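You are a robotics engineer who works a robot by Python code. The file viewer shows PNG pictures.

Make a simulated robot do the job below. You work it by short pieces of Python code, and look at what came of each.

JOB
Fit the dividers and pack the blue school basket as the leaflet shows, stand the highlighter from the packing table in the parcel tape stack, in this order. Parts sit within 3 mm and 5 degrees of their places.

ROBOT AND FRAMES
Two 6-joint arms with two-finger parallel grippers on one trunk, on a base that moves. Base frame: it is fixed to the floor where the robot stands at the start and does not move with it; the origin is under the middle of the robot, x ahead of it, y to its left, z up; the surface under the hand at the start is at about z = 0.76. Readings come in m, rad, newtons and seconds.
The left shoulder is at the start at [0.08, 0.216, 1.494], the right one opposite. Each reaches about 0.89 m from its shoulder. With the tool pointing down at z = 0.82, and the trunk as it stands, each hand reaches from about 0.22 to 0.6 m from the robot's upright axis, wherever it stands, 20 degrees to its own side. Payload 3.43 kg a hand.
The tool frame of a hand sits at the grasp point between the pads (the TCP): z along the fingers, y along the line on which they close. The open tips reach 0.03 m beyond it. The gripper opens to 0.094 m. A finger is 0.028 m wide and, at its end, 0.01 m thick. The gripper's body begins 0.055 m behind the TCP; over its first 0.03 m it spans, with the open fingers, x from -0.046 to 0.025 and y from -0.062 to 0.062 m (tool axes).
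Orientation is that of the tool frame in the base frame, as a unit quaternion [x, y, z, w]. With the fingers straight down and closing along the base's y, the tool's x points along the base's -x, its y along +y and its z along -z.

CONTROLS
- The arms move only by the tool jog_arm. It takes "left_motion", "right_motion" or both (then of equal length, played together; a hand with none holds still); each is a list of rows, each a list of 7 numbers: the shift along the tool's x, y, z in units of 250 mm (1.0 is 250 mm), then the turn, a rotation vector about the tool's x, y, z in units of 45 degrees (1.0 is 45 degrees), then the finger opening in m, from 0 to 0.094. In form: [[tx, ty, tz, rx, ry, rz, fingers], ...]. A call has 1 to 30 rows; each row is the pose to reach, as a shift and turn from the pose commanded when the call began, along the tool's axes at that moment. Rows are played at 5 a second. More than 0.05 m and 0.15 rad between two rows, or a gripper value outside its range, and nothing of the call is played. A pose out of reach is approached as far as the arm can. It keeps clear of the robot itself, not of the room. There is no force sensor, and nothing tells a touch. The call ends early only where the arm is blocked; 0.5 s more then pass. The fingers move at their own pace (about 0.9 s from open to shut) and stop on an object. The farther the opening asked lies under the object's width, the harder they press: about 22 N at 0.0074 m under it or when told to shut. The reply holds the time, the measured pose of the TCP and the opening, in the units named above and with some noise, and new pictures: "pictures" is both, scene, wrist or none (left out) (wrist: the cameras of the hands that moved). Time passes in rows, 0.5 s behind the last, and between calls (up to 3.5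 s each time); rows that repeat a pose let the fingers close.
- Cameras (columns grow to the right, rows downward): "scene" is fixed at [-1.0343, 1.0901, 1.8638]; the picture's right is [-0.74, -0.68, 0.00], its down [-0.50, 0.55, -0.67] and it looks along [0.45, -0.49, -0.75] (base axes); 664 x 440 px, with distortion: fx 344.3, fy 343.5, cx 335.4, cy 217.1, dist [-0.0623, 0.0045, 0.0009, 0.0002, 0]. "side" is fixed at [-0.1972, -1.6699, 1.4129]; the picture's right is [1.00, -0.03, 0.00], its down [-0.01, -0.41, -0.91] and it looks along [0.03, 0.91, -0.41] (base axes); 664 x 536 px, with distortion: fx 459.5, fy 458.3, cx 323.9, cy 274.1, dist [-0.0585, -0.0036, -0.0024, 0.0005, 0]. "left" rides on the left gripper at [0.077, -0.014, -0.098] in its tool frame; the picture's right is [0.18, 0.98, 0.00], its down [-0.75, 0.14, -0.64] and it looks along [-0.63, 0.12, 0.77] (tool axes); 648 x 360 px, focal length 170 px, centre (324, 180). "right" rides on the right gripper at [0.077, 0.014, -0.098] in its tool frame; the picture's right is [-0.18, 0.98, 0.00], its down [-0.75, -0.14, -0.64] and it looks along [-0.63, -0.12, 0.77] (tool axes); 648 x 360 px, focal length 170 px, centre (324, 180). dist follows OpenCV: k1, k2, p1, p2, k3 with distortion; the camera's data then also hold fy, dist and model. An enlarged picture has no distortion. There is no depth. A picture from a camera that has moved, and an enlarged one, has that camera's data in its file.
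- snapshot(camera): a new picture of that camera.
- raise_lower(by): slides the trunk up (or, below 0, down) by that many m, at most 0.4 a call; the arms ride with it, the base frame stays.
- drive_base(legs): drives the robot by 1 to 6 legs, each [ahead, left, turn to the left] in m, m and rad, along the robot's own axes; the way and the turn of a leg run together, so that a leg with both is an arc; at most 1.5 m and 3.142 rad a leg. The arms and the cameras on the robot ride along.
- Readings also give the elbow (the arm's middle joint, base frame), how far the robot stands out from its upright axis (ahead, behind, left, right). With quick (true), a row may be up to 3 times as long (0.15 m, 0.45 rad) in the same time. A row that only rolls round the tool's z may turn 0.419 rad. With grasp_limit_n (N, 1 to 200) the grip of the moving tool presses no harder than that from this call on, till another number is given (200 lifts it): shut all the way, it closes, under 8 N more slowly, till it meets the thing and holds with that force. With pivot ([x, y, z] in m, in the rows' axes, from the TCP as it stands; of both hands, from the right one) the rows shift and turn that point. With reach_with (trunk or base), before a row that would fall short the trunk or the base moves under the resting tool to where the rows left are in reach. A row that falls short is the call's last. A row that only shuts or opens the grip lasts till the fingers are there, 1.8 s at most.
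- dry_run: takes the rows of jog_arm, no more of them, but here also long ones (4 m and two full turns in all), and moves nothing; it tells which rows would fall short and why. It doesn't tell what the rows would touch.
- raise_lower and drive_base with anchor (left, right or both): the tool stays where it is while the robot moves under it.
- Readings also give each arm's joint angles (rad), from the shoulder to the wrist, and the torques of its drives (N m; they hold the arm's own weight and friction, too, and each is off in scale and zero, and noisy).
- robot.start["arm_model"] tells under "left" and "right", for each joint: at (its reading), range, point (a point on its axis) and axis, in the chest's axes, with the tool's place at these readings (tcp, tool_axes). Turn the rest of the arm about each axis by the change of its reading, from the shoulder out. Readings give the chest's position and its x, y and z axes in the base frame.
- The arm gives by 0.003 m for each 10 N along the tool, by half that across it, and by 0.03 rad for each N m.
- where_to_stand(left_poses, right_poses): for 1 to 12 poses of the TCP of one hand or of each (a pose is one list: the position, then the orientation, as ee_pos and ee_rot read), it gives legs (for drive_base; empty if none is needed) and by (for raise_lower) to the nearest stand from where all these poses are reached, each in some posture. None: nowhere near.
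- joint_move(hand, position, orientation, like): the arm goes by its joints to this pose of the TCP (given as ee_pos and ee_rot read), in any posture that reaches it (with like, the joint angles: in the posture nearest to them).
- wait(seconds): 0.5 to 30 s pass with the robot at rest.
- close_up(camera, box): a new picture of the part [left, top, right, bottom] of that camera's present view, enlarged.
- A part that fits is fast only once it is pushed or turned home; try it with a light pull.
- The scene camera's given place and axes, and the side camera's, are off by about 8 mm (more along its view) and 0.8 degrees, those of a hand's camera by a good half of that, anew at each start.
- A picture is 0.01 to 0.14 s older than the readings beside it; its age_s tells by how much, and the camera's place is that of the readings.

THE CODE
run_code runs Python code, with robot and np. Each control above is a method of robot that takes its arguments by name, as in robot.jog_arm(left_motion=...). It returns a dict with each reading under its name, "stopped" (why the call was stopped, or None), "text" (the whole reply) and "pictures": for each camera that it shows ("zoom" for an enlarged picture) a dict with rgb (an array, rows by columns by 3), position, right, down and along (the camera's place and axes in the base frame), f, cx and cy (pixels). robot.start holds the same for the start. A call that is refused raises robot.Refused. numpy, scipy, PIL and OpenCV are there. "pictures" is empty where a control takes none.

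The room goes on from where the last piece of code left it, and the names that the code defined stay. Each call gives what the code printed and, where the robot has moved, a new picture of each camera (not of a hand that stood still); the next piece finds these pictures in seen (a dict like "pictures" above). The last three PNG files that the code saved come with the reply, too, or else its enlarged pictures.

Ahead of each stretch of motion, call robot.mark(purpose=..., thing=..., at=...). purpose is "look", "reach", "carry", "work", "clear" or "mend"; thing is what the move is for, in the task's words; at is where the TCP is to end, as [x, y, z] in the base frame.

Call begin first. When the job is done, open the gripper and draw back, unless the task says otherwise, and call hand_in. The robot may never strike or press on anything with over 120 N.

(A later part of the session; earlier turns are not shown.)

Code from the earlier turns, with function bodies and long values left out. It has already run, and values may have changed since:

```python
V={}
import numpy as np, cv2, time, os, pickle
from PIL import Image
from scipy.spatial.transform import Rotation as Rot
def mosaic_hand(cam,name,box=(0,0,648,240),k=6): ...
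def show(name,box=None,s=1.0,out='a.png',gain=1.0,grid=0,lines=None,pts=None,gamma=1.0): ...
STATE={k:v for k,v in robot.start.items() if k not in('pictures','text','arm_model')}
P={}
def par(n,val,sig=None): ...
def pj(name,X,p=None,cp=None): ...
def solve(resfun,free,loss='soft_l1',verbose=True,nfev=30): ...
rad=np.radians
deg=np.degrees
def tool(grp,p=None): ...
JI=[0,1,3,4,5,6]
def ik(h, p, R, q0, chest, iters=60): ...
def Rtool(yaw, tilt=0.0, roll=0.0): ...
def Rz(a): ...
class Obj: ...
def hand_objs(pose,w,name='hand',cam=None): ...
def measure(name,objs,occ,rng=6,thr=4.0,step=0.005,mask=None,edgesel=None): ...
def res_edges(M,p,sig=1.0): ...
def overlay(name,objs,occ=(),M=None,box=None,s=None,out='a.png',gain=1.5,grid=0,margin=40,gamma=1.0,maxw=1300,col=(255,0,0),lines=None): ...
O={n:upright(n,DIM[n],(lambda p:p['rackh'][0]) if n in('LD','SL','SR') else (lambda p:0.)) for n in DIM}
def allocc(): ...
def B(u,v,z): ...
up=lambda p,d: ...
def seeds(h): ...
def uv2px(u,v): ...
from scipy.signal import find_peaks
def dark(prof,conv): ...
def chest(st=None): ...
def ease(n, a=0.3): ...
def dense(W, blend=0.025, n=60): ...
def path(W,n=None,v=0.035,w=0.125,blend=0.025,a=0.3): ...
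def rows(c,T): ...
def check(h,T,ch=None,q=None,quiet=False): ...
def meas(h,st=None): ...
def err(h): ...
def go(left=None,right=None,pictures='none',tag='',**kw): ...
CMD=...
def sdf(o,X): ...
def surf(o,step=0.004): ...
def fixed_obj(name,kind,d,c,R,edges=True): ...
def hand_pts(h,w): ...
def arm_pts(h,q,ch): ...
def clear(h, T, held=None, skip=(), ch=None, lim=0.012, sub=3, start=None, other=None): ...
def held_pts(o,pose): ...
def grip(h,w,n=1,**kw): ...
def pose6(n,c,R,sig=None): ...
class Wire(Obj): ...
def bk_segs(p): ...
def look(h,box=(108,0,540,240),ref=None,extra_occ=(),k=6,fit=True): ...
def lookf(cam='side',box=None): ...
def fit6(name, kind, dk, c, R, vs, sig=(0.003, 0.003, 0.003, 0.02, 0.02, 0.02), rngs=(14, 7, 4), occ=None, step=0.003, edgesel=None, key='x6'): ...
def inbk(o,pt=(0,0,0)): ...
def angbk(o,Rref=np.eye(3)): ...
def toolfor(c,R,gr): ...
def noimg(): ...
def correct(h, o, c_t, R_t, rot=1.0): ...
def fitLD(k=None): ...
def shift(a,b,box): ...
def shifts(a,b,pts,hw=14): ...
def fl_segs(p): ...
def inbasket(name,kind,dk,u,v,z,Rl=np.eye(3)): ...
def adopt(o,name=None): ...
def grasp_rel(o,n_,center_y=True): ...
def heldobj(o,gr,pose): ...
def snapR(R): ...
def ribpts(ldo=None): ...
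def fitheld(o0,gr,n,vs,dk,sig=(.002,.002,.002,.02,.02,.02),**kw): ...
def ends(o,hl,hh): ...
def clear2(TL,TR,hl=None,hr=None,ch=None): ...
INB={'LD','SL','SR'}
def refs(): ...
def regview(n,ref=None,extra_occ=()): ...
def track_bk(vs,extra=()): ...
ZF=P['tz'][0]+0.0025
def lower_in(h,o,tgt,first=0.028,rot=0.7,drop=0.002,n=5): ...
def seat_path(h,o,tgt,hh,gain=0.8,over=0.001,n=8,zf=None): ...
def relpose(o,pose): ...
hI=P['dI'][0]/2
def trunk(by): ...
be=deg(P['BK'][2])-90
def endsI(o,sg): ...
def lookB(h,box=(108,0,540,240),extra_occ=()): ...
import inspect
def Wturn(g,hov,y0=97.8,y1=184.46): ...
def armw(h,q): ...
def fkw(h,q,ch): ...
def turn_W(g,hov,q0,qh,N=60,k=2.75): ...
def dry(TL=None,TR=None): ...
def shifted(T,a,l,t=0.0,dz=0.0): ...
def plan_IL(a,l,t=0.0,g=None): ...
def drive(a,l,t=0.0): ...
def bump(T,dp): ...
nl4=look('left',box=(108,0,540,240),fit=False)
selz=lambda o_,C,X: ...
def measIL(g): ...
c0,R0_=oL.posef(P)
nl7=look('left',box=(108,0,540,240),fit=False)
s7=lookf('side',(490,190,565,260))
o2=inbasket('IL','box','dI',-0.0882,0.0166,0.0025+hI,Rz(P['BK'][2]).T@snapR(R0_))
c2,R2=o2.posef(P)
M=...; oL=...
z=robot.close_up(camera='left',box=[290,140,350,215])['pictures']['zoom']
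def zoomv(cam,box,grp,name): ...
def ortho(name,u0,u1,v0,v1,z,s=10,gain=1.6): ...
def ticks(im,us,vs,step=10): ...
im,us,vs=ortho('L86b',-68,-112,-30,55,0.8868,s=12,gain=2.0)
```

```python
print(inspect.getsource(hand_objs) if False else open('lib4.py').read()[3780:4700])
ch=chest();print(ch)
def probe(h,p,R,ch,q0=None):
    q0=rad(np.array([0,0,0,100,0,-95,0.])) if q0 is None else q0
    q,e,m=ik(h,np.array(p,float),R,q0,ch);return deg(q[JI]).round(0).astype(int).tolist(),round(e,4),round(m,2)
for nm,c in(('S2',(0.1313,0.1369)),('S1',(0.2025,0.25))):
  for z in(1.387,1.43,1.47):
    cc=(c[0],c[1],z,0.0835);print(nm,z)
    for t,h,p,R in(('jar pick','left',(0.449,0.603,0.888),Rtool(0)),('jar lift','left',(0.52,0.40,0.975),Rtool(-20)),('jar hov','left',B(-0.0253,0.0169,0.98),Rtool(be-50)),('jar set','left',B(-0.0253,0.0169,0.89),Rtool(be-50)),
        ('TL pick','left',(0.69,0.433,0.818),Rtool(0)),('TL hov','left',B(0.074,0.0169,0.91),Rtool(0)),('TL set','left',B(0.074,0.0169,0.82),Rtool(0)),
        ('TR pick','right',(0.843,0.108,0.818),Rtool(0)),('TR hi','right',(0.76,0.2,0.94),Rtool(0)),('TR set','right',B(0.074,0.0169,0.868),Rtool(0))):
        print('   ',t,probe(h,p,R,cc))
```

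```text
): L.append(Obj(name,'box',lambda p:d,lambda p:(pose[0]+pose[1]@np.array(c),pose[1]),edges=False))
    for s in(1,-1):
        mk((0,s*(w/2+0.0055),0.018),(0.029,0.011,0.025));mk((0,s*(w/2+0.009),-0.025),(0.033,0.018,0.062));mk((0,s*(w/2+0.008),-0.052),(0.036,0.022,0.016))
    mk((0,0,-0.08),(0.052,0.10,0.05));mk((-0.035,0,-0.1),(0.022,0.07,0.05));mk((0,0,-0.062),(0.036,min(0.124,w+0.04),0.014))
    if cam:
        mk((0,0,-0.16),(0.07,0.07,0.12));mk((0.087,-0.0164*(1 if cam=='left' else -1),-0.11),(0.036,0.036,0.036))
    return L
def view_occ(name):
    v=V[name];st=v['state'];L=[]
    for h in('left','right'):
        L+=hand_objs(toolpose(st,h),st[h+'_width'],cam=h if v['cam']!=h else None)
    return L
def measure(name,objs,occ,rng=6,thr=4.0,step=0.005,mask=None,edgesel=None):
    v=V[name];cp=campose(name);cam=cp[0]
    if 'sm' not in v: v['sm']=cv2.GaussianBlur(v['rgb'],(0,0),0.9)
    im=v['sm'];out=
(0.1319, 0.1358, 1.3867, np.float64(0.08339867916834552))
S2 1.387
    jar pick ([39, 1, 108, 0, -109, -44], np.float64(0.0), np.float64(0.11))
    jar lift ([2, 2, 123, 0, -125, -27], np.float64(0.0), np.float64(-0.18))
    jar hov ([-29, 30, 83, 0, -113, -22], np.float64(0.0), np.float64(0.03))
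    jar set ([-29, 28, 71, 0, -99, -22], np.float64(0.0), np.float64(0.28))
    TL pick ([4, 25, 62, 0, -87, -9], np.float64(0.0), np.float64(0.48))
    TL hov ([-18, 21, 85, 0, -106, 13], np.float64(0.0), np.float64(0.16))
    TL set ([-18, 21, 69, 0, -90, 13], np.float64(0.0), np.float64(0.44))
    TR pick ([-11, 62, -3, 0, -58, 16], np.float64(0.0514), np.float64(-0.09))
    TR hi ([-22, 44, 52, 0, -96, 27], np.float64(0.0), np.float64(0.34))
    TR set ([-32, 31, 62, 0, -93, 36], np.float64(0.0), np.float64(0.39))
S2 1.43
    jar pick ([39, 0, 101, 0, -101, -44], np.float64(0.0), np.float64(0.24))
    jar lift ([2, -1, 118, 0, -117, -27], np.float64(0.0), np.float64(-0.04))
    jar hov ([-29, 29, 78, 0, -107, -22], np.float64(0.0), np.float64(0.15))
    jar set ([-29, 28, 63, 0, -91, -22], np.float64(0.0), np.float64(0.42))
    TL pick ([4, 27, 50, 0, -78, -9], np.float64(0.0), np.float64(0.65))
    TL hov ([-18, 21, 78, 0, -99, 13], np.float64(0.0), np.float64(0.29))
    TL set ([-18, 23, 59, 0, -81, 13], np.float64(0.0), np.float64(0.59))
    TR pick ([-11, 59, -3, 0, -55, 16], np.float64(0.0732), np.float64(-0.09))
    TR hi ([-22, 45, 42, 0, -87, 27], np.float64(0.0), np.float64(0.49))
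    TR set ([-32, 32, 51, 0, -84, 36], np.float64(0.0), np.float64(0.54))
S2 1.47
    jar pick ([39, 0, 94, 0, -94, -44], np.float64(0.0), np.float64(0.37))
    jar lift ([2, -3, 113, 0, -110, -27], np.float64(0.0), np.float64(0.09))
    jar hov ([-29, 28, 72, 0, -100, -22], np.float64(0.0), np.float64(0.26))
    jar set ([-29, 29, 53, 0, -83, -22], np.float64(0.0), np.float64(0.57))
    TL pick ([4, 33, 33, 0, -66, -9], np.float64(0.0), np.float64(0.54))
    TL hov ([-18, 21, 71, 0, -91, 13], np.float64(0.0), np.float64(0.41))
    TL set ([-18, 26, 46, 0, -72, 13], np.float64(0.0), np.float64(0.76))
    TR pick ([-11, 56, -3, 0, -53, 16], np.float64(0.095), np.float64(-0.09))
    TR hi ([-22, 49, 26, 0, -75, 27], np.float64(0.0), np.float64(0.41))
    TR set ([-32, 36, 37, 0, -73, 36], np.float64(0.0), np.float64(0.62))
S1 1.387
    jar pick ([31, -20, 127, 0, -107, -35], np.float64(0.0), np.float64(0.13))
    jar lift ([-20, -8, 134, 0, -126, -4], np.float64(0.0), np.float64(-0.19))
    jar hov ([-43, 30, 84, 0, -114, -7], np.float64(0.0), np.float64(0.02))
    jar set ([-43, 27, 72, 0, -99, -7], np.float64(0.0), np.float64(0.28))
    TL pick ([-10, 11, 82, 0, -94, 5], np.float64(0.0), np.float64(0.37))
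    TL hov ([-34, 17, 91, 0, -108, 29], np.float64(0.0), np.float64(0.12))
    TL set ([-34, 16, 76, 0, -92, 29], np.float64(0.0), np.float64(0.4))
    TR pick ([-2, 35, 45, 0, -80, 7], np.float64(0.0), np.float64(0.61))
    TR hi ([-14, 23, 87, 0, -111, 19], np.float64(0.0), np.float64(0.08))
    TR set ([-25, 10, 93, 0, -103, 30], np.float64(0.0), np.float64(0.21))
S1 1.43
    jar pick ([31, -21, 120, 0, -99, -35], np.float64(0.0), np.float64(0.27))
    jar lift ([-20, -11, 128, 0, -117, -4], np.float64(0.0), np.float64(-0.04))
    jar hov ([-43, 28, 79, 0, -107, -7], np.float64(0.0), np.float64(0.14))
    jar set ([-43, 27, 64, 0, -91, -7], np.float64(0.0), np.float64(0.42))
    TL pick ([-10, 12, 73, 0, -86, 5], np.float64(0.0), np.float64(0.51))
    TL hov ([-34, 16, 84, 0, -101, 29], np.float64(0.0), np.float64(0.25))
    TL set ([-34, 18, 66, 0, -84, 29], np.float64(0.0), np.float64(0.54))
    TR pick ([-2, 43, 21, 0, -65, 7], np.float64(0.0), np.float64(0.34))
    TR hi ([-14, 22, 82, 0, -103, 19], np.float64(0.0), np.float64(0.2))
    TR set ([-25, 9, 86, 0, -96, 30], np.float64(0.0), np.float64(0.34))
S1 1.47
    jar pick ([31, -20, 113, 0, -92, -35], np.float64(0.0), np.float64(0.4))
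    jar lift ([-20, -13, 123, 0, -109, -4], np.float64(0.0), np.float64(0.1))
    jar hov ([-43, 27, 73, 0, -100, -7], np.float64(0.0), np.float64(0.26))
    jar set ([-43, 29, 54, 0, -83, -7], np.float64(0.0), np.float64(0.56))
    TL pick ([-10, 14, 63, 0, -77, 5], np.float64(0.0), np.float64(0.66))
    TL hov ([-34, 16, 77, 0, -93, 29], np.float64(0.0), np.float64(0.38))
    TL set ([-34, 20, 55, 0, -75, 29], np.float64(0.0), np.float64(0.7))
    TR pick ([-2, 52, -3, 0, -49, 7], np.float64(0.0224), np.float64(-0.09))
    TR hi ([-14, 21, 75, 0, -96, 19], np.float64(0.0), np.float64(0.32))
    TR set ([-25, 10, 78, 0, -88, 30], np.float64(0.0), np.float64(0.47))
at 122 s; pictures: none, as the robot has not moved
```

```python
robot.mark(purpose='clear',thing='second ink pad',at=[float(x) for x in up(CMD['left'][0],0.035)])
trunk(0.035)
def hand_objs(pose,w,name='hand',cam=None):
    L=[]
    def mk(c,d): L.append(Obj(name,'box',lambda p:d,lambda p:(pose[0]+pose[1]@np.array(c),pose[1]),edges=False))
    for s in(1,-1):
        mk((0,s*(w/2+0.005),0.019),(0.028,0.010,0.022));mk((0,s*(w/2+0.0085),-0.0235),(0.0285,0.017,0.063));mk((0,s*(w/2+0.008),-0.052),(0.036,0.022,0.016))
    mk((0,0,-0.08),(0.052,0.10,0.05));mk((-0.035,0,-0.1),(0.022,0.07,0.05));mk((0,0,-0.062),(0.036,min(0.124,w+0.04),0.014))
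    if cam:
        mk((0,0,-0.16),(0.07,0.07,0.12));mk((0.087,-0.0164*(1 if cam=='left' else -1),-0.11),(0.036,0.036,0.036))
    return L
ch=chest();q0=np.array(STATE['left_joint angles']);print(deg(q0).round(0))
hJ=(np.array([P['JR'][0],P['JR'][1],0.920]),Rtool(85),0.094)
q1,e,m=ik('left',hJ[0],hJ[1],rad(np.array([39,0,0,105,0,-105,40.])),ch);print(deg(q1).round(0),e,m)
def jointW(h,q0,q1,c0,c1,ch,N=60,warp=None,bump=None):
    W=[];p0,R0=fkw(h,q0,ch);p1,R1=fkw(h,q1,ch)
    e0=Rot.from_matrix(c0[1]@R0.T).as_rotvec();e1=Rot.from_matrix(c1[1]@R1.T).as_rotvec()
    for s in np.linspace(0,1,N+1):
        f=np.full(7,s) if warp is None else warp(s)
        q=q0+(q1-q0)*f+(0 if bump is None else bump(s));p,R=fkw(h,q,ch)
        k0=max(0,1-s*6);k1=max(0,1-(1-s)*6)
        W.append((p+k0*(c0[0]-p0)+k1*(c1[0]-p1),Rot.from_rotvec(k0*e0+k1*e1).as_matrix()@R,c0[2]+(c1[2]-c0[2])*np.clip((s-0.15)/0.5,0,1)))
    return W
W=jointW('left',q0,q1,CMD['left'],hJ,ch)
Tj=path(W,v=0.04,w=0.13,blend=0.0,a=0.22)
clear('left',Tj,lim=0.03)
print(np.array([t[0] for t in Tj]).round(3)[::2].tolist())
Qs=np.array(check('left',Tj));i0=int(np.argmin(np.abs(Qs[:,5])));print(i0,deg(Qs[i0-2:i0+3,JI]).round(1))
print(dry(Tj));noimg()
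```

```text
t 122.8 chest 1.3867 -> [0.1329, 0.1365, 1.4198] [('right', array([ 1.4, -0.7, -1.5]), array([-1.4, -1.5, -4.4])), ('left', array([ 0.5, -2.1, -1.7]), array([5.3, 1.9, 0.7]))]
[-53.  10.   0.  63.  78.  55. 109.]
[  39.    1.    0.  108.    0. -109.   41.] 6.686714993998386e-07 0.10957089823134658
left 23 rows; joint margin 0.11 ik err 0.0000 max step 0.16 end [  39    1  108    0 -109   41]
   {('body', 'IR'): (23.1, 2.7), ('body', 'IL'): (22.6, 2.7), ('finger', 'NB'): (27.9, 12.0), ('finger', 'JL'): (-4.5, 19.7), ('finger', 'JR'): (8.7, 19.7)}
[[0.669, 0.088, 0.946], [0.705, 0.1, 0.964], [0.742, 0.13, 0.98], [0.763, 0.174, 0.983], [0.769, 0.229, 0.973], [0.76, 0.297, 0.956], [0.731, 0.375, 0.935], [0.685, 0.448, 0.919], [0.625, 0.512, 0.909], [0.554, 0.563, 0.908], [0.487, 0.593, 0.914], [0.449, 0.603, 0.92]]
left 23 rows; joint margin 0.11 ik err 0.0000 max step 0.16 end [  39    1  108    0 -109   41]
6 [[-33.2   7.9  72.8  61.3  19.7  94.4]
 [-28.2   7.4  75.2  57.1  10.8  90.7]
 [-23.3   6.9  77.6  53.1   2.1  86.9]
 [-18.5   6.4  80.   48.8  -6.4  83.6]
 [-13.8   5.9  82.3  44.8 -14.8  80.1]]
every row is in reach
at 123 s; pictures: scene, right, left, side, none.png
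```

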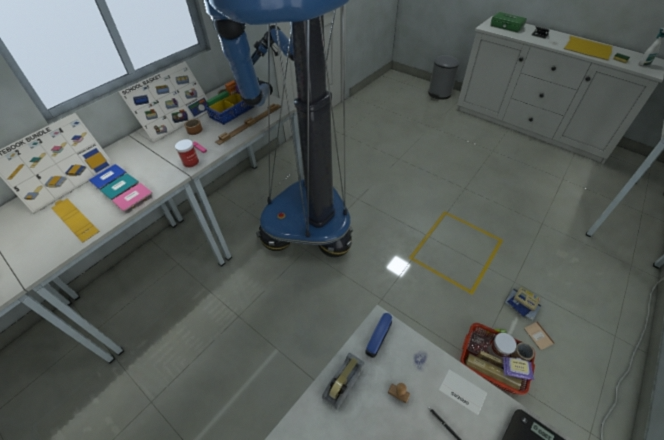

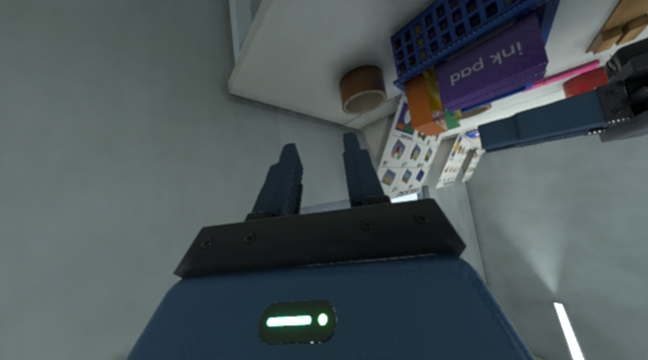

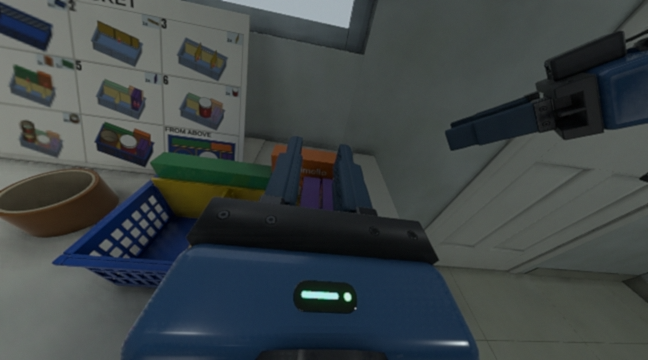

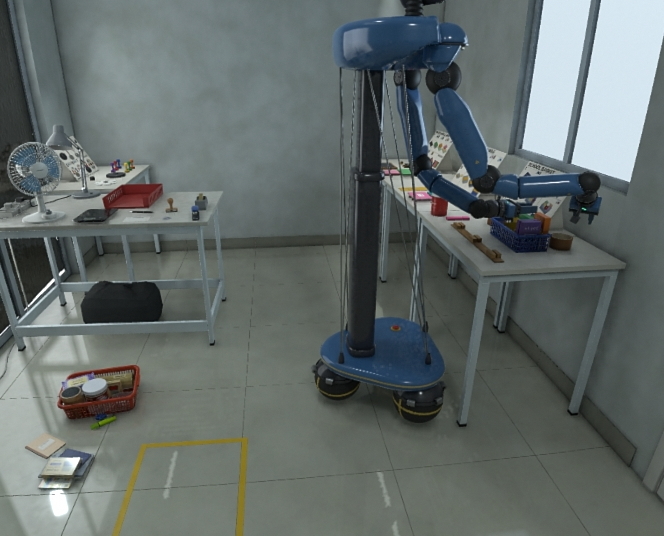

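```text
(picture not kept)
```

```python
def bmp(s):
    b=np.sin(np.pi*s);return rad(np.array([0,-15*b,0,20*b+2*np.sin(np.pi*s**3),0,0,0]))
W=jointW('left',q0,q1,CMD['left'],hJ,ch,bump=bmp)
Tj=path(W,v=0.038,w=0.13,blend=0.0,a=0.22)
clear('left',Tj,lim=0.035)
print(np.array([t[0] for t in Tj]).round(3).tolist())
Qs=np.array(check('left',Tj));i0=int(np.argmin(np.abs(Qs[:,5])));print(i0,deg(Qs[i0-2:i0+3,JI]).round(1))
def offs(T,i0,a,b): return [(p,R@Rot.from_rotvec(rad(np.array([a,b,0]))*np.clip((6-abs(i-i0))/3,0,1)).as_matrix(),w) for i,(p,R,w) in enumerate(T[:-1])]+[T[-1]]
for d in(-1,-.7,-.4,0,.4,.7,1): print(d,dry(offs(Tj,i0,0,d))[:150])
noimg()
```

```text
left 23 rows; joint margin 0.11 ik err 0.0000 max step 0.16 end [  39    1  108    0 -109   41]
   {('finger', 'JL'): (7.2, 20.0), ('finger', 'JR'): (20.8, 20.0)}
[[0.665, 0.092, 0.947], [0.675, 0.103, 0.957], [0.684, 0.118, 0.971], [0.691, 0.137, 0.986], [0.694, 0.157, 0.999], [0.693, 0.177, 1.008], [0.691, 0.197, 1.014], [0.688, 0.218, 1.016], [0.684, 0.24, 1.015], [0.68, 0.264, 1.01], [0.675, 0.291, 1.003], [0.668, 0.319, 0.994], [0.659, 0.351, 0.984], [0.647, 0.384, 0.973], [0.632, 0.419, 0.961], [0.613, 0.454, 0.951], [0.591, 0.488, 0.941], [0.566, 0.519, 0.933], [0.537, 0.547, 0.926], [0.507, 0.571, 0.922], [0.481, 0.587, 0.92], [0.462, 0.597, 0.92], [0.449, 0.603, 0.92]]
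left 23 rows; joint margin 0.11 ik err 0.0000 max step 0.16 end [  39    1  108    0 -109   41]
6 [[-33.1  -1.6  85.5  61.1  19.5  94.3]
 [-28.2  -3.9  90.4  57.   10.7  90.7]
 [-23.4  -5.8  94.7  53.2   2.3  86.9]
 [-18.8  -7.3  98.5  49.   -5.9  83.8]
 [-14.3  -8.5 101.9  45.2 -13.9  80.5]]
-1 left hand would fall short: row 8, 9, 10, 11, 12, 13, 14, 15, 16, 17, 18, 19, 20, 21, 22, 23 (row 8: the arm can't take that pose from this posture; s
-0.7 left hand would fall short: row 8, 9, 10, 11, 12, 13, 14, 15, 16, 17, 18, 19, 20, 21, 22, 23 (row 8: the arm can't take that pose from this posture; s
-0.4 every row is in reach
0 every row is in reach
0.4 left hand would fall short: row 8 (row 8: the arm can't take that pose from this posture; short by 0.017 m and 0.105 rad; another posture of the arm r
0.7 left hand would fall short: row 8, 9, 10, 11 (row 8: the arm can't take that pose from this posture; short by 0.019 m and 0.122 rad; another posture o
1 left hand would fall short: row 8, 9, 10, 11, 12, 13, 14, 15, 16, 17, 18, 19, 20, 21, 22, 23 (row 8: the arm can't take that pose from this posture; s
at 123 s; pictures: scene, side, none.png
```

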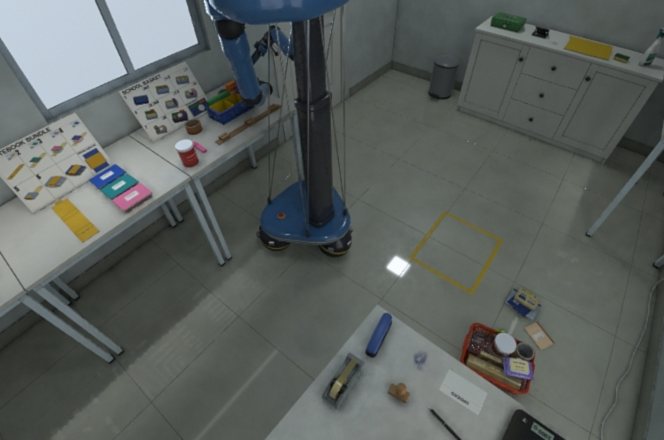

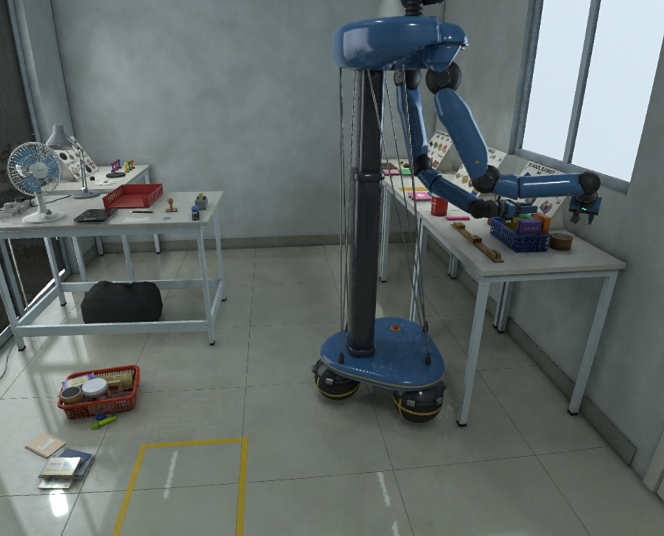

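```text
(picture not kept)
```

```python
T=offs(Tj,i0,0,-0.2)
add=np.interp(np.arange(len(T)),[13,18,19,20,21,22],[0,.014,.015,.012,.007,0]);T=[(up(p,a),R,w) for (p,R,w),a in zip(T,add)]
clear('left',T,lim=0.03);tx=dry(T);print(tx);assert 'every row' in tx
robot.mark(purpose='reach',thing='jar of erasers',at=[float(P['JR'][0]),float(P['JR'][1]),0.887])
go(left=T,tag='jar hover')
nj=look('left',box=(108,0,540,240),fit=False)
overlay(nj,[O['JR'],O['JL'],O['HL'],O['TL'],O['RK']],occ=allocc(),out='a.png',gain=1.3)
sj=lookf('side',(470,175,575,268));overlay(sj,[O['IL'],O['IR'],O['PB'],O['NB']],occ=allocc(),out='b.png',gain=1.3)
```

```text
left 23 rows; joint margin 0.11 ik err 0.0000 max step 0.27 end [  39    1  108    0 -109   41]
   {('finger', 'JL'): (17.9, 23.0)}
every row is in reach
left t 128.2 pos [0.4519, 0.6016, 0.919] err [ 2.7 -1.7 -1. ] [-1.2  4.3 -1.8] w 0.0942 chest z 1.4187
>> left joints allow a turn about the tool's z of: [3.665, -2.269]
L89 cam-vs-ee [-0.5 -0.1  0.2] [ 1.9 -0.9  2.2]
at 128 s; pictures: scene, left, side, a.png, b.png
```

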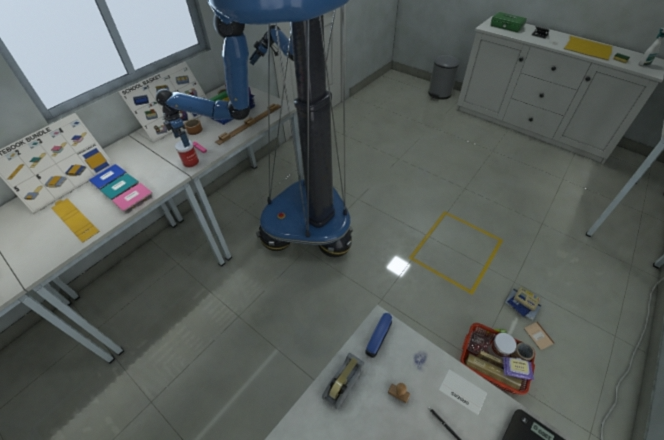

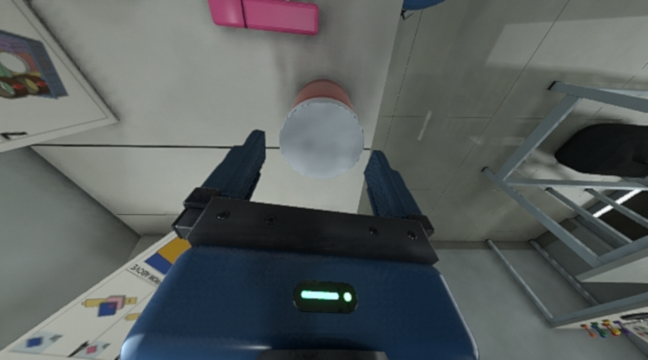

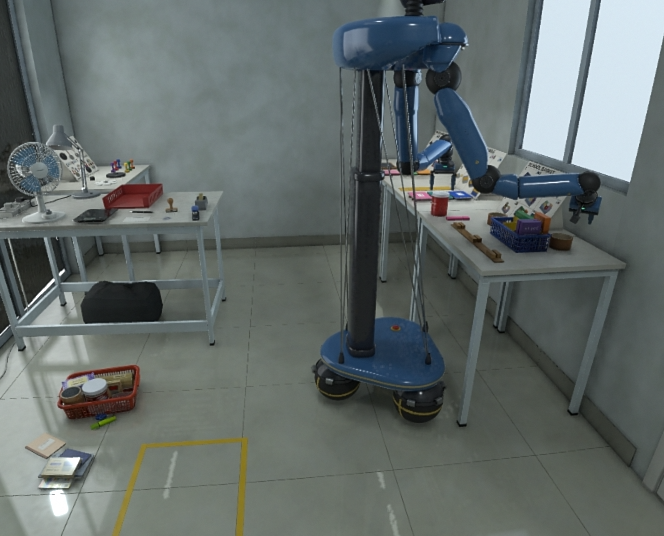

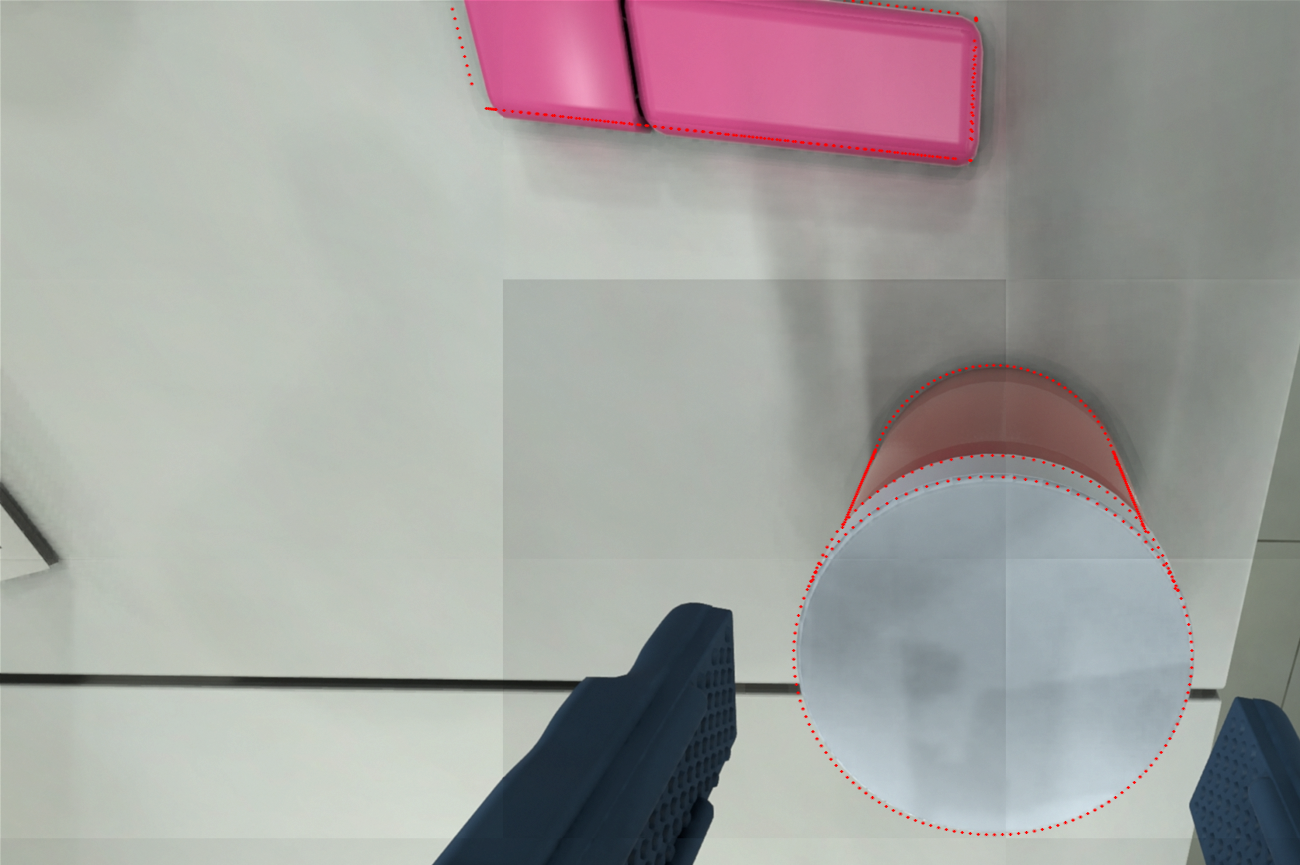

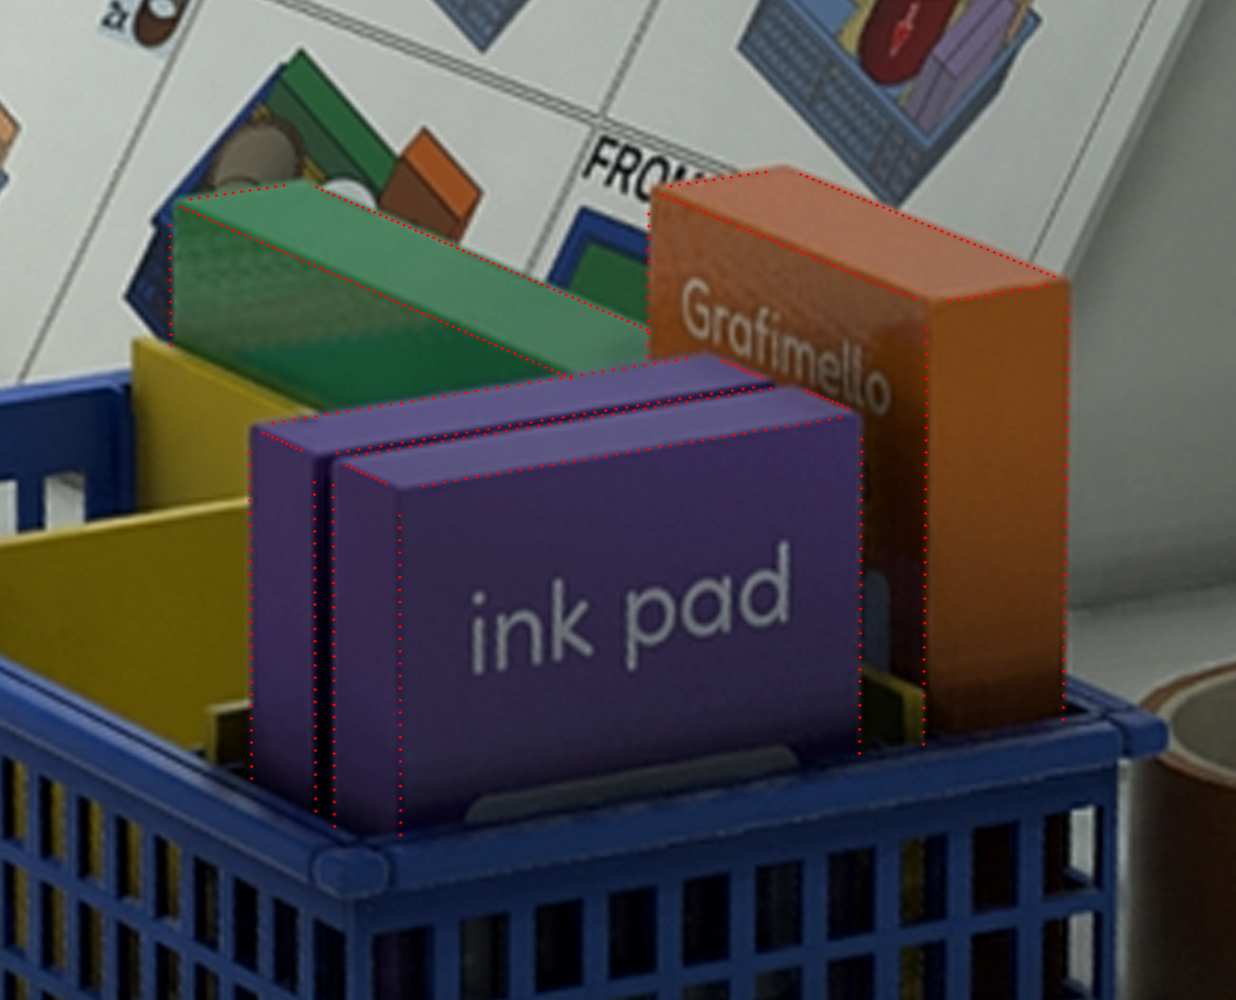

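```python
regview(nj,ref=[O['JR'],O['JL']])
t,R=tool(nj);print('lid centre in tool',(relpose(O['JL'],(t,R))[0]*1000).round(1))
cJ=B(-0.0253,0.0169,0)
for ov in(0.014,0.017,0.020):
  for phi in(36,40,44):
    p=cJ.copy();p[2]=ZF+0.113-ov+0.03;Rr=Rtool(be-90+phi);X=p+hand_pts('left',0.089)[0]@Rr.T
    print(ov,phi,{k:round(float(sdf(O[k],X).min())*1000,1) for k in('IL','NB','PB','SR','SL')})
ov=0.017
gJ=(np.array([P['JR'][0],P['JR'][1],0.7598+0.113-ov+0.03]),Rtool(85),0.094)
hdJ=np.vstack([held_pts(O['JR'],gJ),held_pts(O['JL'],gJ)])
p=cJ.copy();p[2]=gJ[0][2]+(0.8423+0.008-0.7598);hovJ=(p,Rtool(be-50),0.0);print(hovJ[0])
Wc=[(gJ[0],gJ[1],0.0),(up(gJ[0],0.04),Rtool(83),0.0),(np.array([0.56,0.48,0.945]),Rtool(45),0.0),(np.array([0.635,0.375,0.975]),Rtool(10),0.0),(np.array([0.662,0.24,0.982]),Rtool(-25),0.0),hovJ]
Tc=path(Wc,v=0.032,w=0.125,blend=0.035,a=0.28)
clear('left',Tc,held=hdJ,skip=('JR','JL'),lim=0.025,start=Wc[0]);print(np.array([deg(q[5]) for q in check('left',Tc,quiet=True)]).round(0))
print(dry([gJ]+Tc+[(up(p,-0.09),hovJ[1],0)]));noimg()
```

```text
L89 pts 124 med px 0.86 vw [ 0.4  0.2  0.7 -0.5 -2.6 -0. ] tool-cmd [ 2.8 -1.5 -0.2] [-0.8  1.2 -0.8]
lid centre in tool [-1.3  2.9 53.9]
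0.014 36 {'IL': 4.0, 'NB': 0.1, 'PB': 26.2, 'SR': 19.2, 'SL': 19.3}
0.014 40 {'IL': 1.2, 'NB': 1.7, 'PB': 29.5, 'SR': 19.0, 'SL': 19.0}
0.014 44 {'IL': -1.3, 'NB': 3.5, 'PB': 32.7, 'SR': 18.9, 'SL': 18.9}
0.017 36 {'IL': 4.0, 'NB': 0.1, 'PB': 26.2, 'SR': 16.3, 'SL': 16.4}
0.017 40 {'IL': 1.2, 'NB': 1.7, 'PB': 29.5, 'SR': 16.0, 'SL': 16.0}
0.017 44 {'IL': -1.3, 'NB': 3.5, 'PB': 32.7, 'SR': 15.9, 'SL': 15.9}
0.02 36 {'IL': 4.0, 'NB': 0.1, 'PB': 26.2, 'SR': 13.4, 'SL': 13.5}
0.02 40 {'IL': 1.2, 'NB': 1.7, 'PB': 29.5, 'SR': 13.0, 'SL': 13.0}
0.02 44 {'IL': -1.3, 'NB': 3.5, 'PB': 32.7, 'SR': 12.9, 'SL': 12.9}
[0.6688 0.148  0.9763]
left 21 rows; joint margin 0.01 ik err 0.0000 max step 0.09 end [ -29   29   79    0 -108  -22]
   {('held', 'table'): (3.6, 0.3), ('held', 'we'): (16.5, 13.3), ('held', 're'): (16.5, 13.3), ('held', 'rl'): (17.5, 21.0), ('held', 'wl'): (17.5, 21.0), ('held', 'LD'): (11.0, 21.0), ('held', 'NB'): (11.5, 18.0), ('held', 'SL'): (8.4, 20.3), ('held', 'PB'): (14.7, 21.0), ('held', 'SR'): (9.9, 21.0), ('held', 'IL'): (10.8, 21.0)}
[-105. -108. -110. -111. -112. -112. -112. -113. -114. -114. -114. -115. -114. -114. -114. -113. -112. -111. -110. -109. -108.]
every row is in reach
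at 128 s; pictures: scene, side, none.png
```

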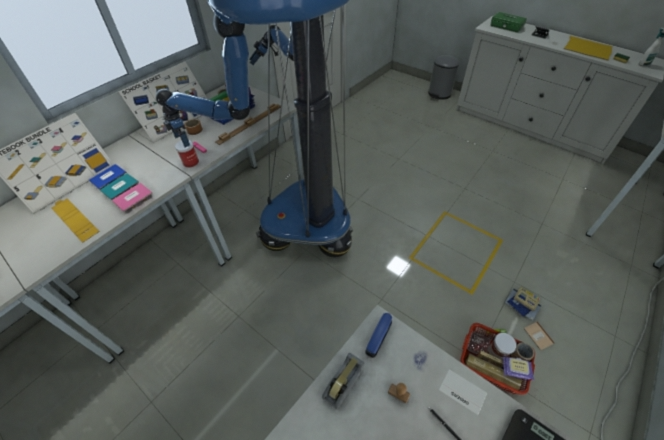

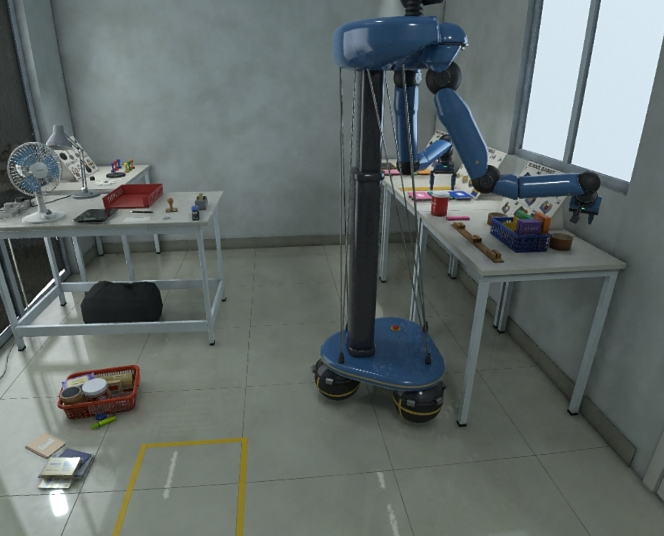

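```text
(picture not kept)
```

```python
ov=0.016;Rj=Rtool(85)
gp=np.array([P['JR'][0],P['JR'][1],0.7598+0.113-ov+0.03])+Rj@[0.0055,0,0]
off=tool(nj)[0]-CMD['left'][0];print(off)
gJ=(gp-off*[0.8,0.8,0],Rj,0.094);print(gJ[0]-CMD['left'][0])
c=CMD['left'];T=path([c,(np.r_[gJ[0][:2],c[0][2]-0.011],Rj,0.094),gJ],n=6,a=0.5,blend=0.006)
go(left=T,tag='jar down')
nj2=look('left',box=(108,0,540,240),fit=False);regview(nj2,ref=[O['JR'],O['JL']])
print('lid centre in tool',(relpose(O['JL'],tool(nj2))[0]*1000).round(1))
overlay(nj2,[O['JR'],O['JL']],occ=allocc(),M=V[nj2]['M'],out='a.png',gain=1.3,margin=250)
```

```text
[ 0.0028 -0.0015 -0.0002]
[-0.0028 -0.0043 -0.0332]
left t 129.9 pos [0.4485, 0.5989, 0.8868] err [ 2.1 -0.1  0. ] [ 0.2  5.7 -1.8] w 0.0942 chest z 1.4187
>> left joints allow a turn about the tool's z of: [3.665, -2.269]
L91 cam-vs-ee [-1.1 -1.1 -0.8] [-1.7  0.1  1.7]
L91 pts 125 med px 0.50 vw [ 0.8  0.1  0.3  0.1  0.3 -0. ] tool-cmd [ 2.3 -0.6 -0.1] [-0.5  6.  -1. ]
lid centre in tool [-4.9 -0.1 20.8]
at 130 s; pictures: scene, left, side, a.png
```

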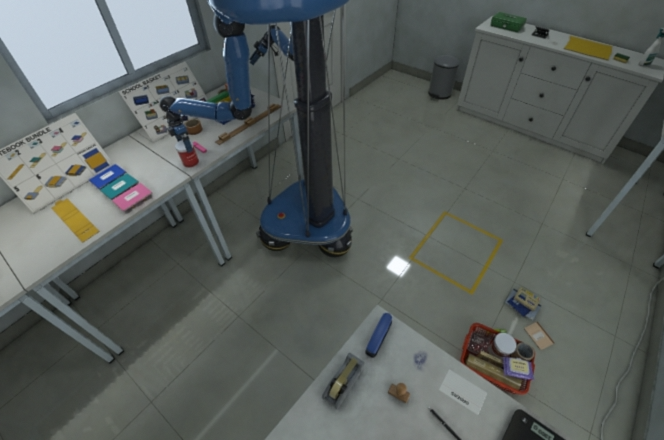

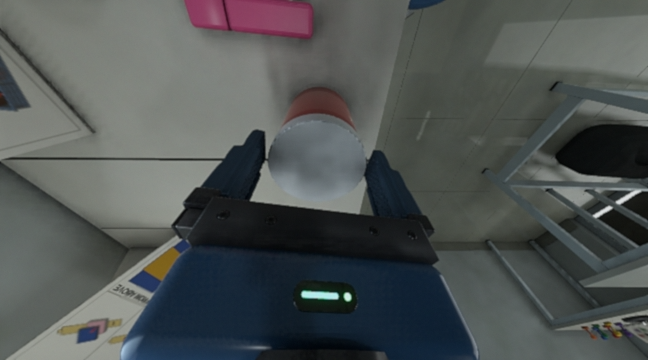

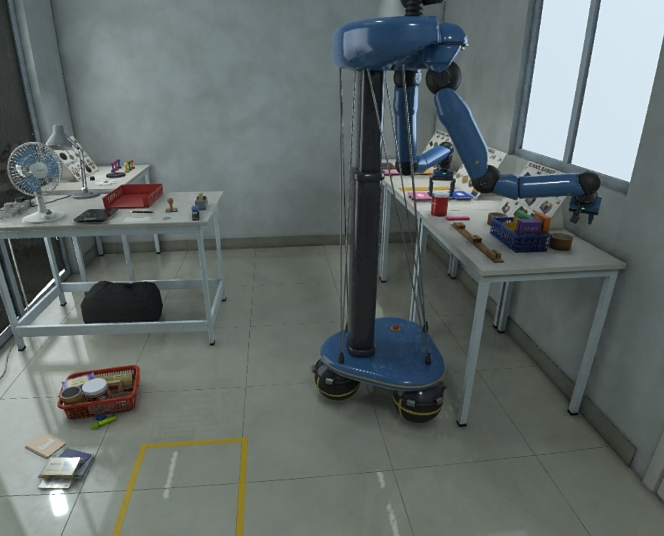

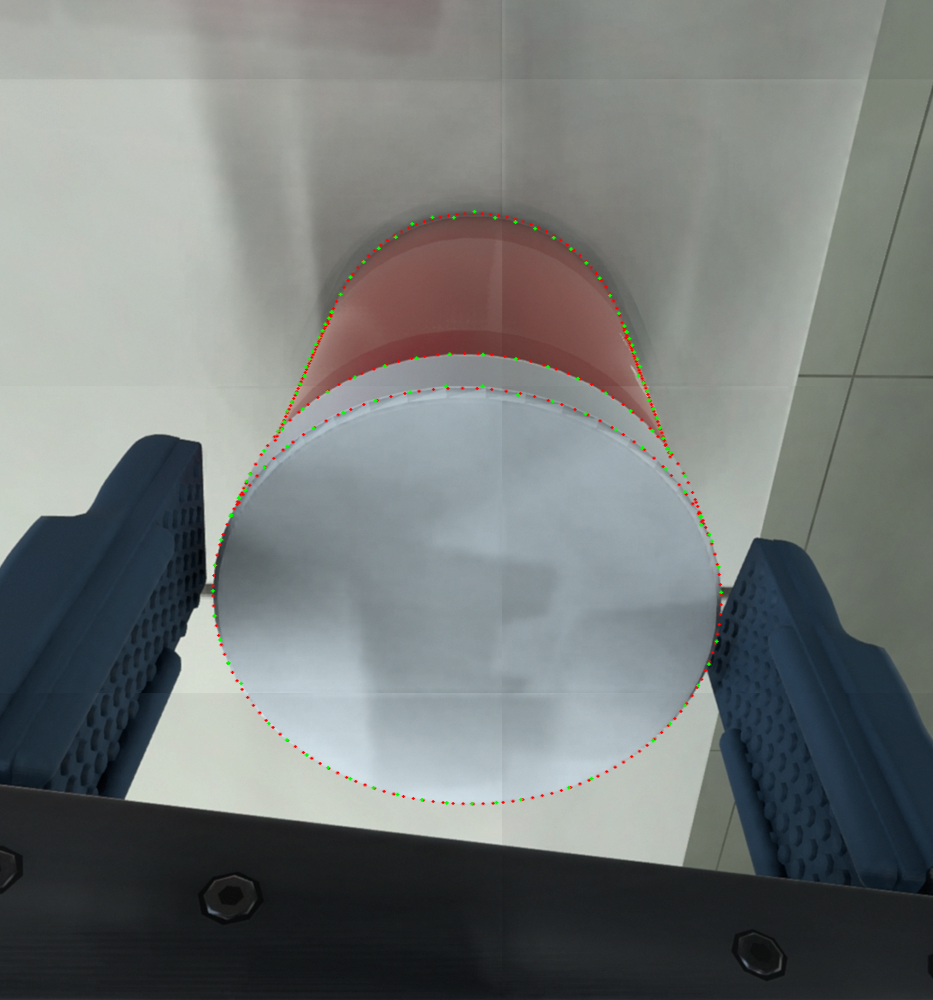

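```python
GJR=relpose(O['JR'],tool(nj2));GJL=relpose(O['JL'],tool(nj2))
grip('left',0.0);print(STATE['left_joint torques'])
assert 0.080<STATE['left_width']<0.087
robot.mark(purpose='carry',thing='jar of erasers',at=[float(cJ[0]),float(cJ[1]),0.889])
c=CMD['left'];go(left=path([c,(up(c[0],0.03),c[1],0.0)],n=5,a=0.5),tag='jar lift');print(STATE['left_joint torques'])
JR0=O.pop('JR');JL0=O.pop('JL')
nj3=look('left',box=(108,0,540,240),fit=False)
def fitjar(n,vs,g=None,sig=(.002,.002,.002,.02,.02,.001),rngs=(8,5,3),extra=()):
    g=g or GJR;t,R=tool(n);c=t+R@g[0];Ro=R@g[1];par('x6',np.zeros(6),sig);dz=(P['dJ'][1]+P['dJL'][1])/2
    pf=lambda p:(c+Ro@p['x6'][:3],Ro@Rot.from_rotvec(p['x6'][3:]).as_matrix())
    a=Obj('JR','cyl',lambda p:p['dJ'],pf);b=Obj('JL','cyl',lambda p:p['dJL'],lambda p:(pf(p)[0]+pf(p)[1][:,2]*dz,pf(p)[1]))
    for rng in rngs:
        M=sum([measure(v,[a,b],allocc()+[a,b]+list(extra),rng=rng if V[v]['cam'] in('left','right') else max(3,rng//2),step=0.003) for v in vs],[])
        sd=solve(lambda p:res_edges(M,p,max(rng/3,1.2)),['x6'],loss='cauchy',verbose=False)
    cc,RR=pf(P);a=fixed_obj('JR','cyl',P['dJ'],cc,RR);b=fixed_obj('JL','cyl',P['dJL'],cc+RR[:,2]*dz,RR)
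    print([(m[0],len(m[2]),round(float(np.median(np.abs(res_edges([m],P)))),2)) for m in M],'shift',(P['x6']*1000).round(1),'sd',(sd['x6']*1000).round(1))
    print('lid in tool',(relpose(b,(t,R))[0]*1000).round(1),'bottom',inbk(a,(0,0,-P['dJ'][1]/2)).round(1),'top',inbk(b,(0,0,P['dJL'][1]/2)).round(1))
    return a,b,M
a,b,M=fitjar(nj3,[nj3]);overlay(nj3,[a,b],occ=[a,b],M=M,out='a.png',gain=1.3,margin=250)
```

```text
left t 131.2 pos [0.4486, 0.5976, 0.8866] err [ 2.2 -1.4 -0.2] [-1.2  4.3 -1.8] w 0.0835 chest z 1.4187
>> left joints allow a turn about the tool's z of: [3.665, -2.269]
[-0.62, 8.62, 0.32, 8.38, 0.18, 0.07, 0.09]
left t 132.8 pos [0.4488, 0.597, 0.9173] err [ 2.4 -2.   0.5] [-1.2  4.3 -1.8] w 0.0835 chest z 1.4187
>> left joints allow a turn about the tool's z of: [3.665, -2.269]
[-0.6, 10.76, 0.36, 9.34, 0.08, -0.04, 0.09]
L92 cam-vs-ee [0.7 0.2 0.5] [-0.3 -1.2  0.7]
[('L92', 83, 1.02), ('L92', 106, 0.47)] shift [ 0.1  0.3 -1.   4.4 -2.6  0. ] sd [0.  0.  0.1 0.6 0.7 1. ]
lid in tool [-4.9 -0.1 21.7] bottom [444.4 200.2  29.8] top [444.1 200.8 142.8]
at 133 s; pictures: scene, left, side, a.png
```

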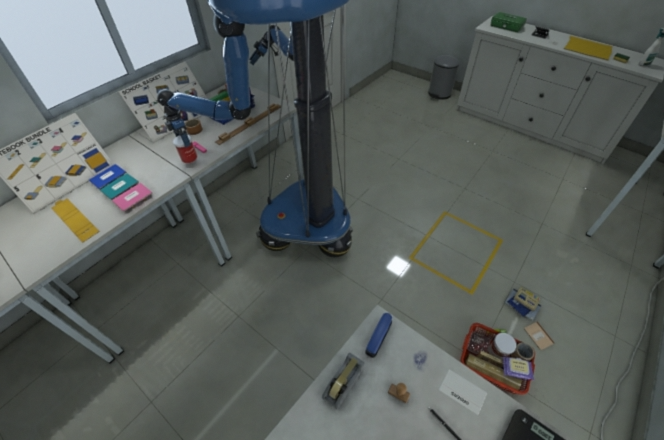

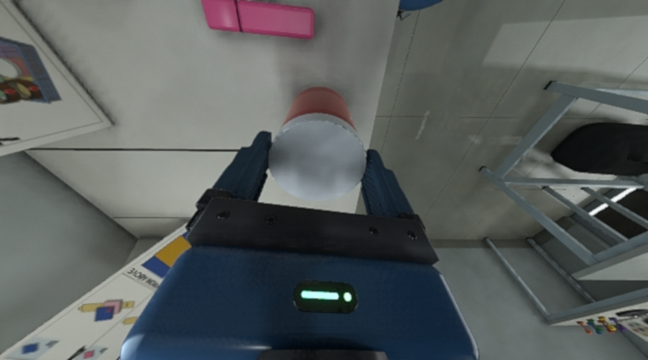

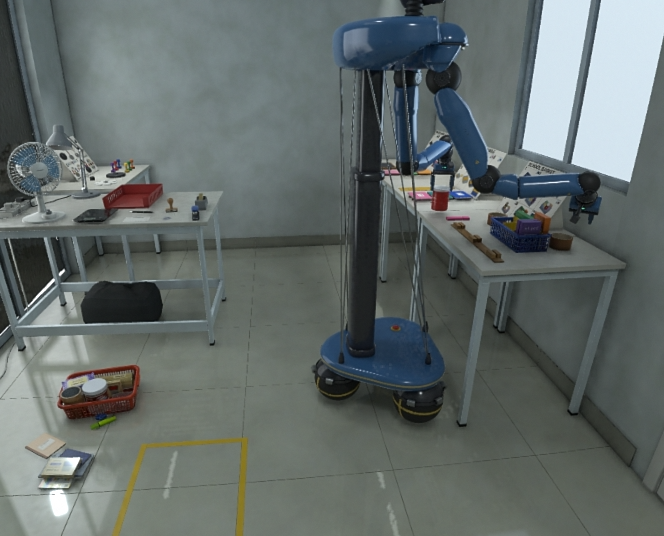

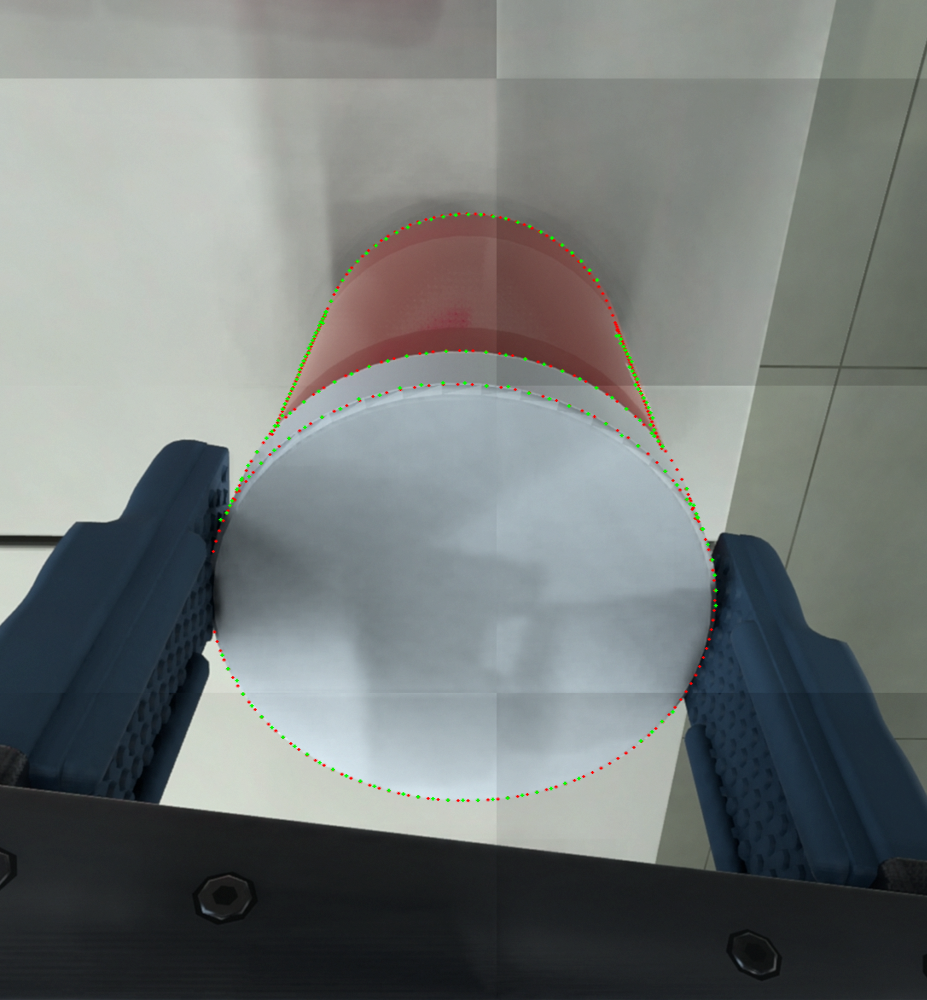

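```python
nj4=look('left',box=(108,0,540,240),fit=False);a,b,M=fitjar(nj4,[nj4]);GJR=relpose(a,tool(nj4));GJL=relpose(b,tool(nj4))
hdJ=np.vstack([held_pts(a,tool(nj4)),held_pts(b,tool(nj4))])
Rp=Rtool(be-50);pb=GJR[0]+GJR[1]@[0,0,-P['dJ'][1]/2];print(pb)
hovJ=(B(-0.0245,0.0172,0.8423+0.009)-Rp@pb,Rp,0.0);print(hovJ[0])
sh=np.array([0.193,0.358,0])
def lean(p,yaw,a):
    d=np.array(p)-sh;d[2]=0;d/=np.linalg.norm(d);return (np.array(p,float),Rot.from_rotvec(rad(a)*np.cross(d,[0,0,1])).as_matrix()@Rtool(yaw),0.0)
Wc=[CMD['left'],lean((0.475,0.58,0.932),78,1),lean((0.57,0.49,0.955),48,3),lean((0.635,0.375,0.98),12,3.5),lean((0.652,0.25,0.984),-22,2.2),hovJ]
Tc=path(Wc,v=0.034,w=0.125,blend=0.04,a=0.3)
clear('left',Tc,held=hdJ,lim=0.025);print(np.array([deg(q[5]) for q in check('left',Tc,quiet=True)]).round(0))
print(dry(Tc+[(up(hovJ[0],-0.09),hovJ[1],0)]));noimg()
```

```text
L93 cam-vs-ee [0.7 0.2 0.5] [-0.3 -1.2  0.7]
[('L93', 82, 1.08), ('L93', 105, 0.39)] shift [ 0.1  0.3 -1.   3.9 -2.5  0. ] sd [0.  0.  0.1 0.6 0.7 1. ]
lid in tool [-4.9 -0.1 21.8] bottom [444.4 200.2  29.8] top [444.1 200.7 142.8]
[-0.0054 -0.0009  0.1279]
[0.6653 0.1533 0.9792]
left 20 rows; joint margin 0.04 ik err 0.0000 max step 0.09 end [ -28   28   81    0 -109  -22]
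   {('held', 're'): (18.1, 12.7), ('held', 'we'): (18.3, 13.0), ('held', 'rl'): (18.4, 20.0), ('held', 'LD'): (11.9, 20.0), ('held', 'NB'): (11.6, 16.0), ('held', 'wl'): (18.4, 20.0), ('held', 'SL'): (8.9, 19.3), ('held', 'PB'): (15.0, 20.0), ('held', 'SR'): (11.5, 20.0), ('held', 'IL'): (11.6, 20.0)}
[-109. -110. -110. -111. -111. -111. -111. -112. -112. -113. -113. -113. -113. -113. -112. -112. -111. -110. -110. -109.]
every row is in reach
at 133 s; pictures: scene, side, none.png
```

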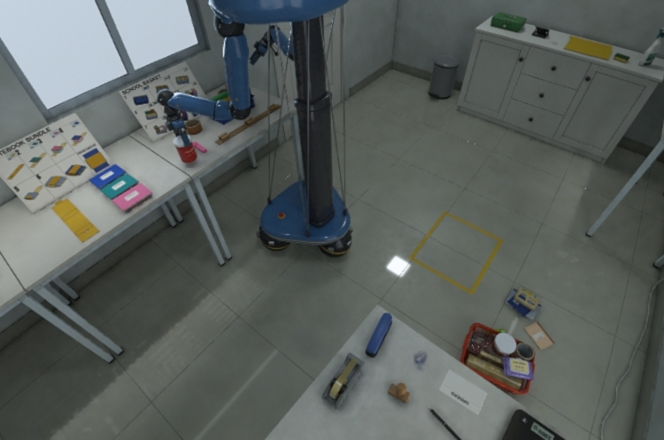

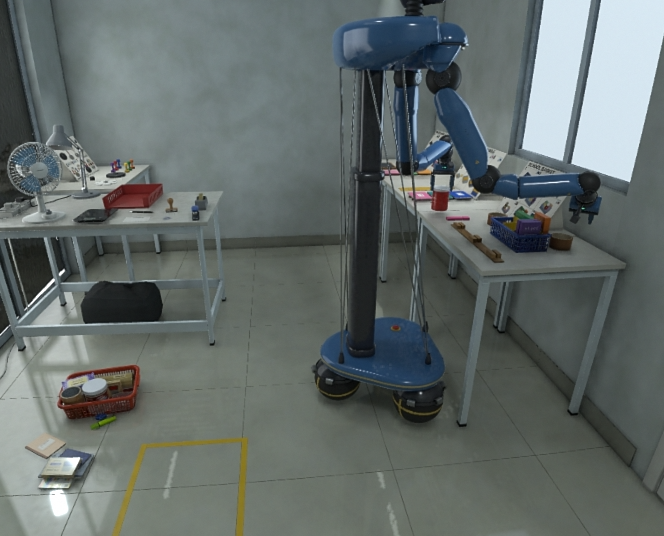

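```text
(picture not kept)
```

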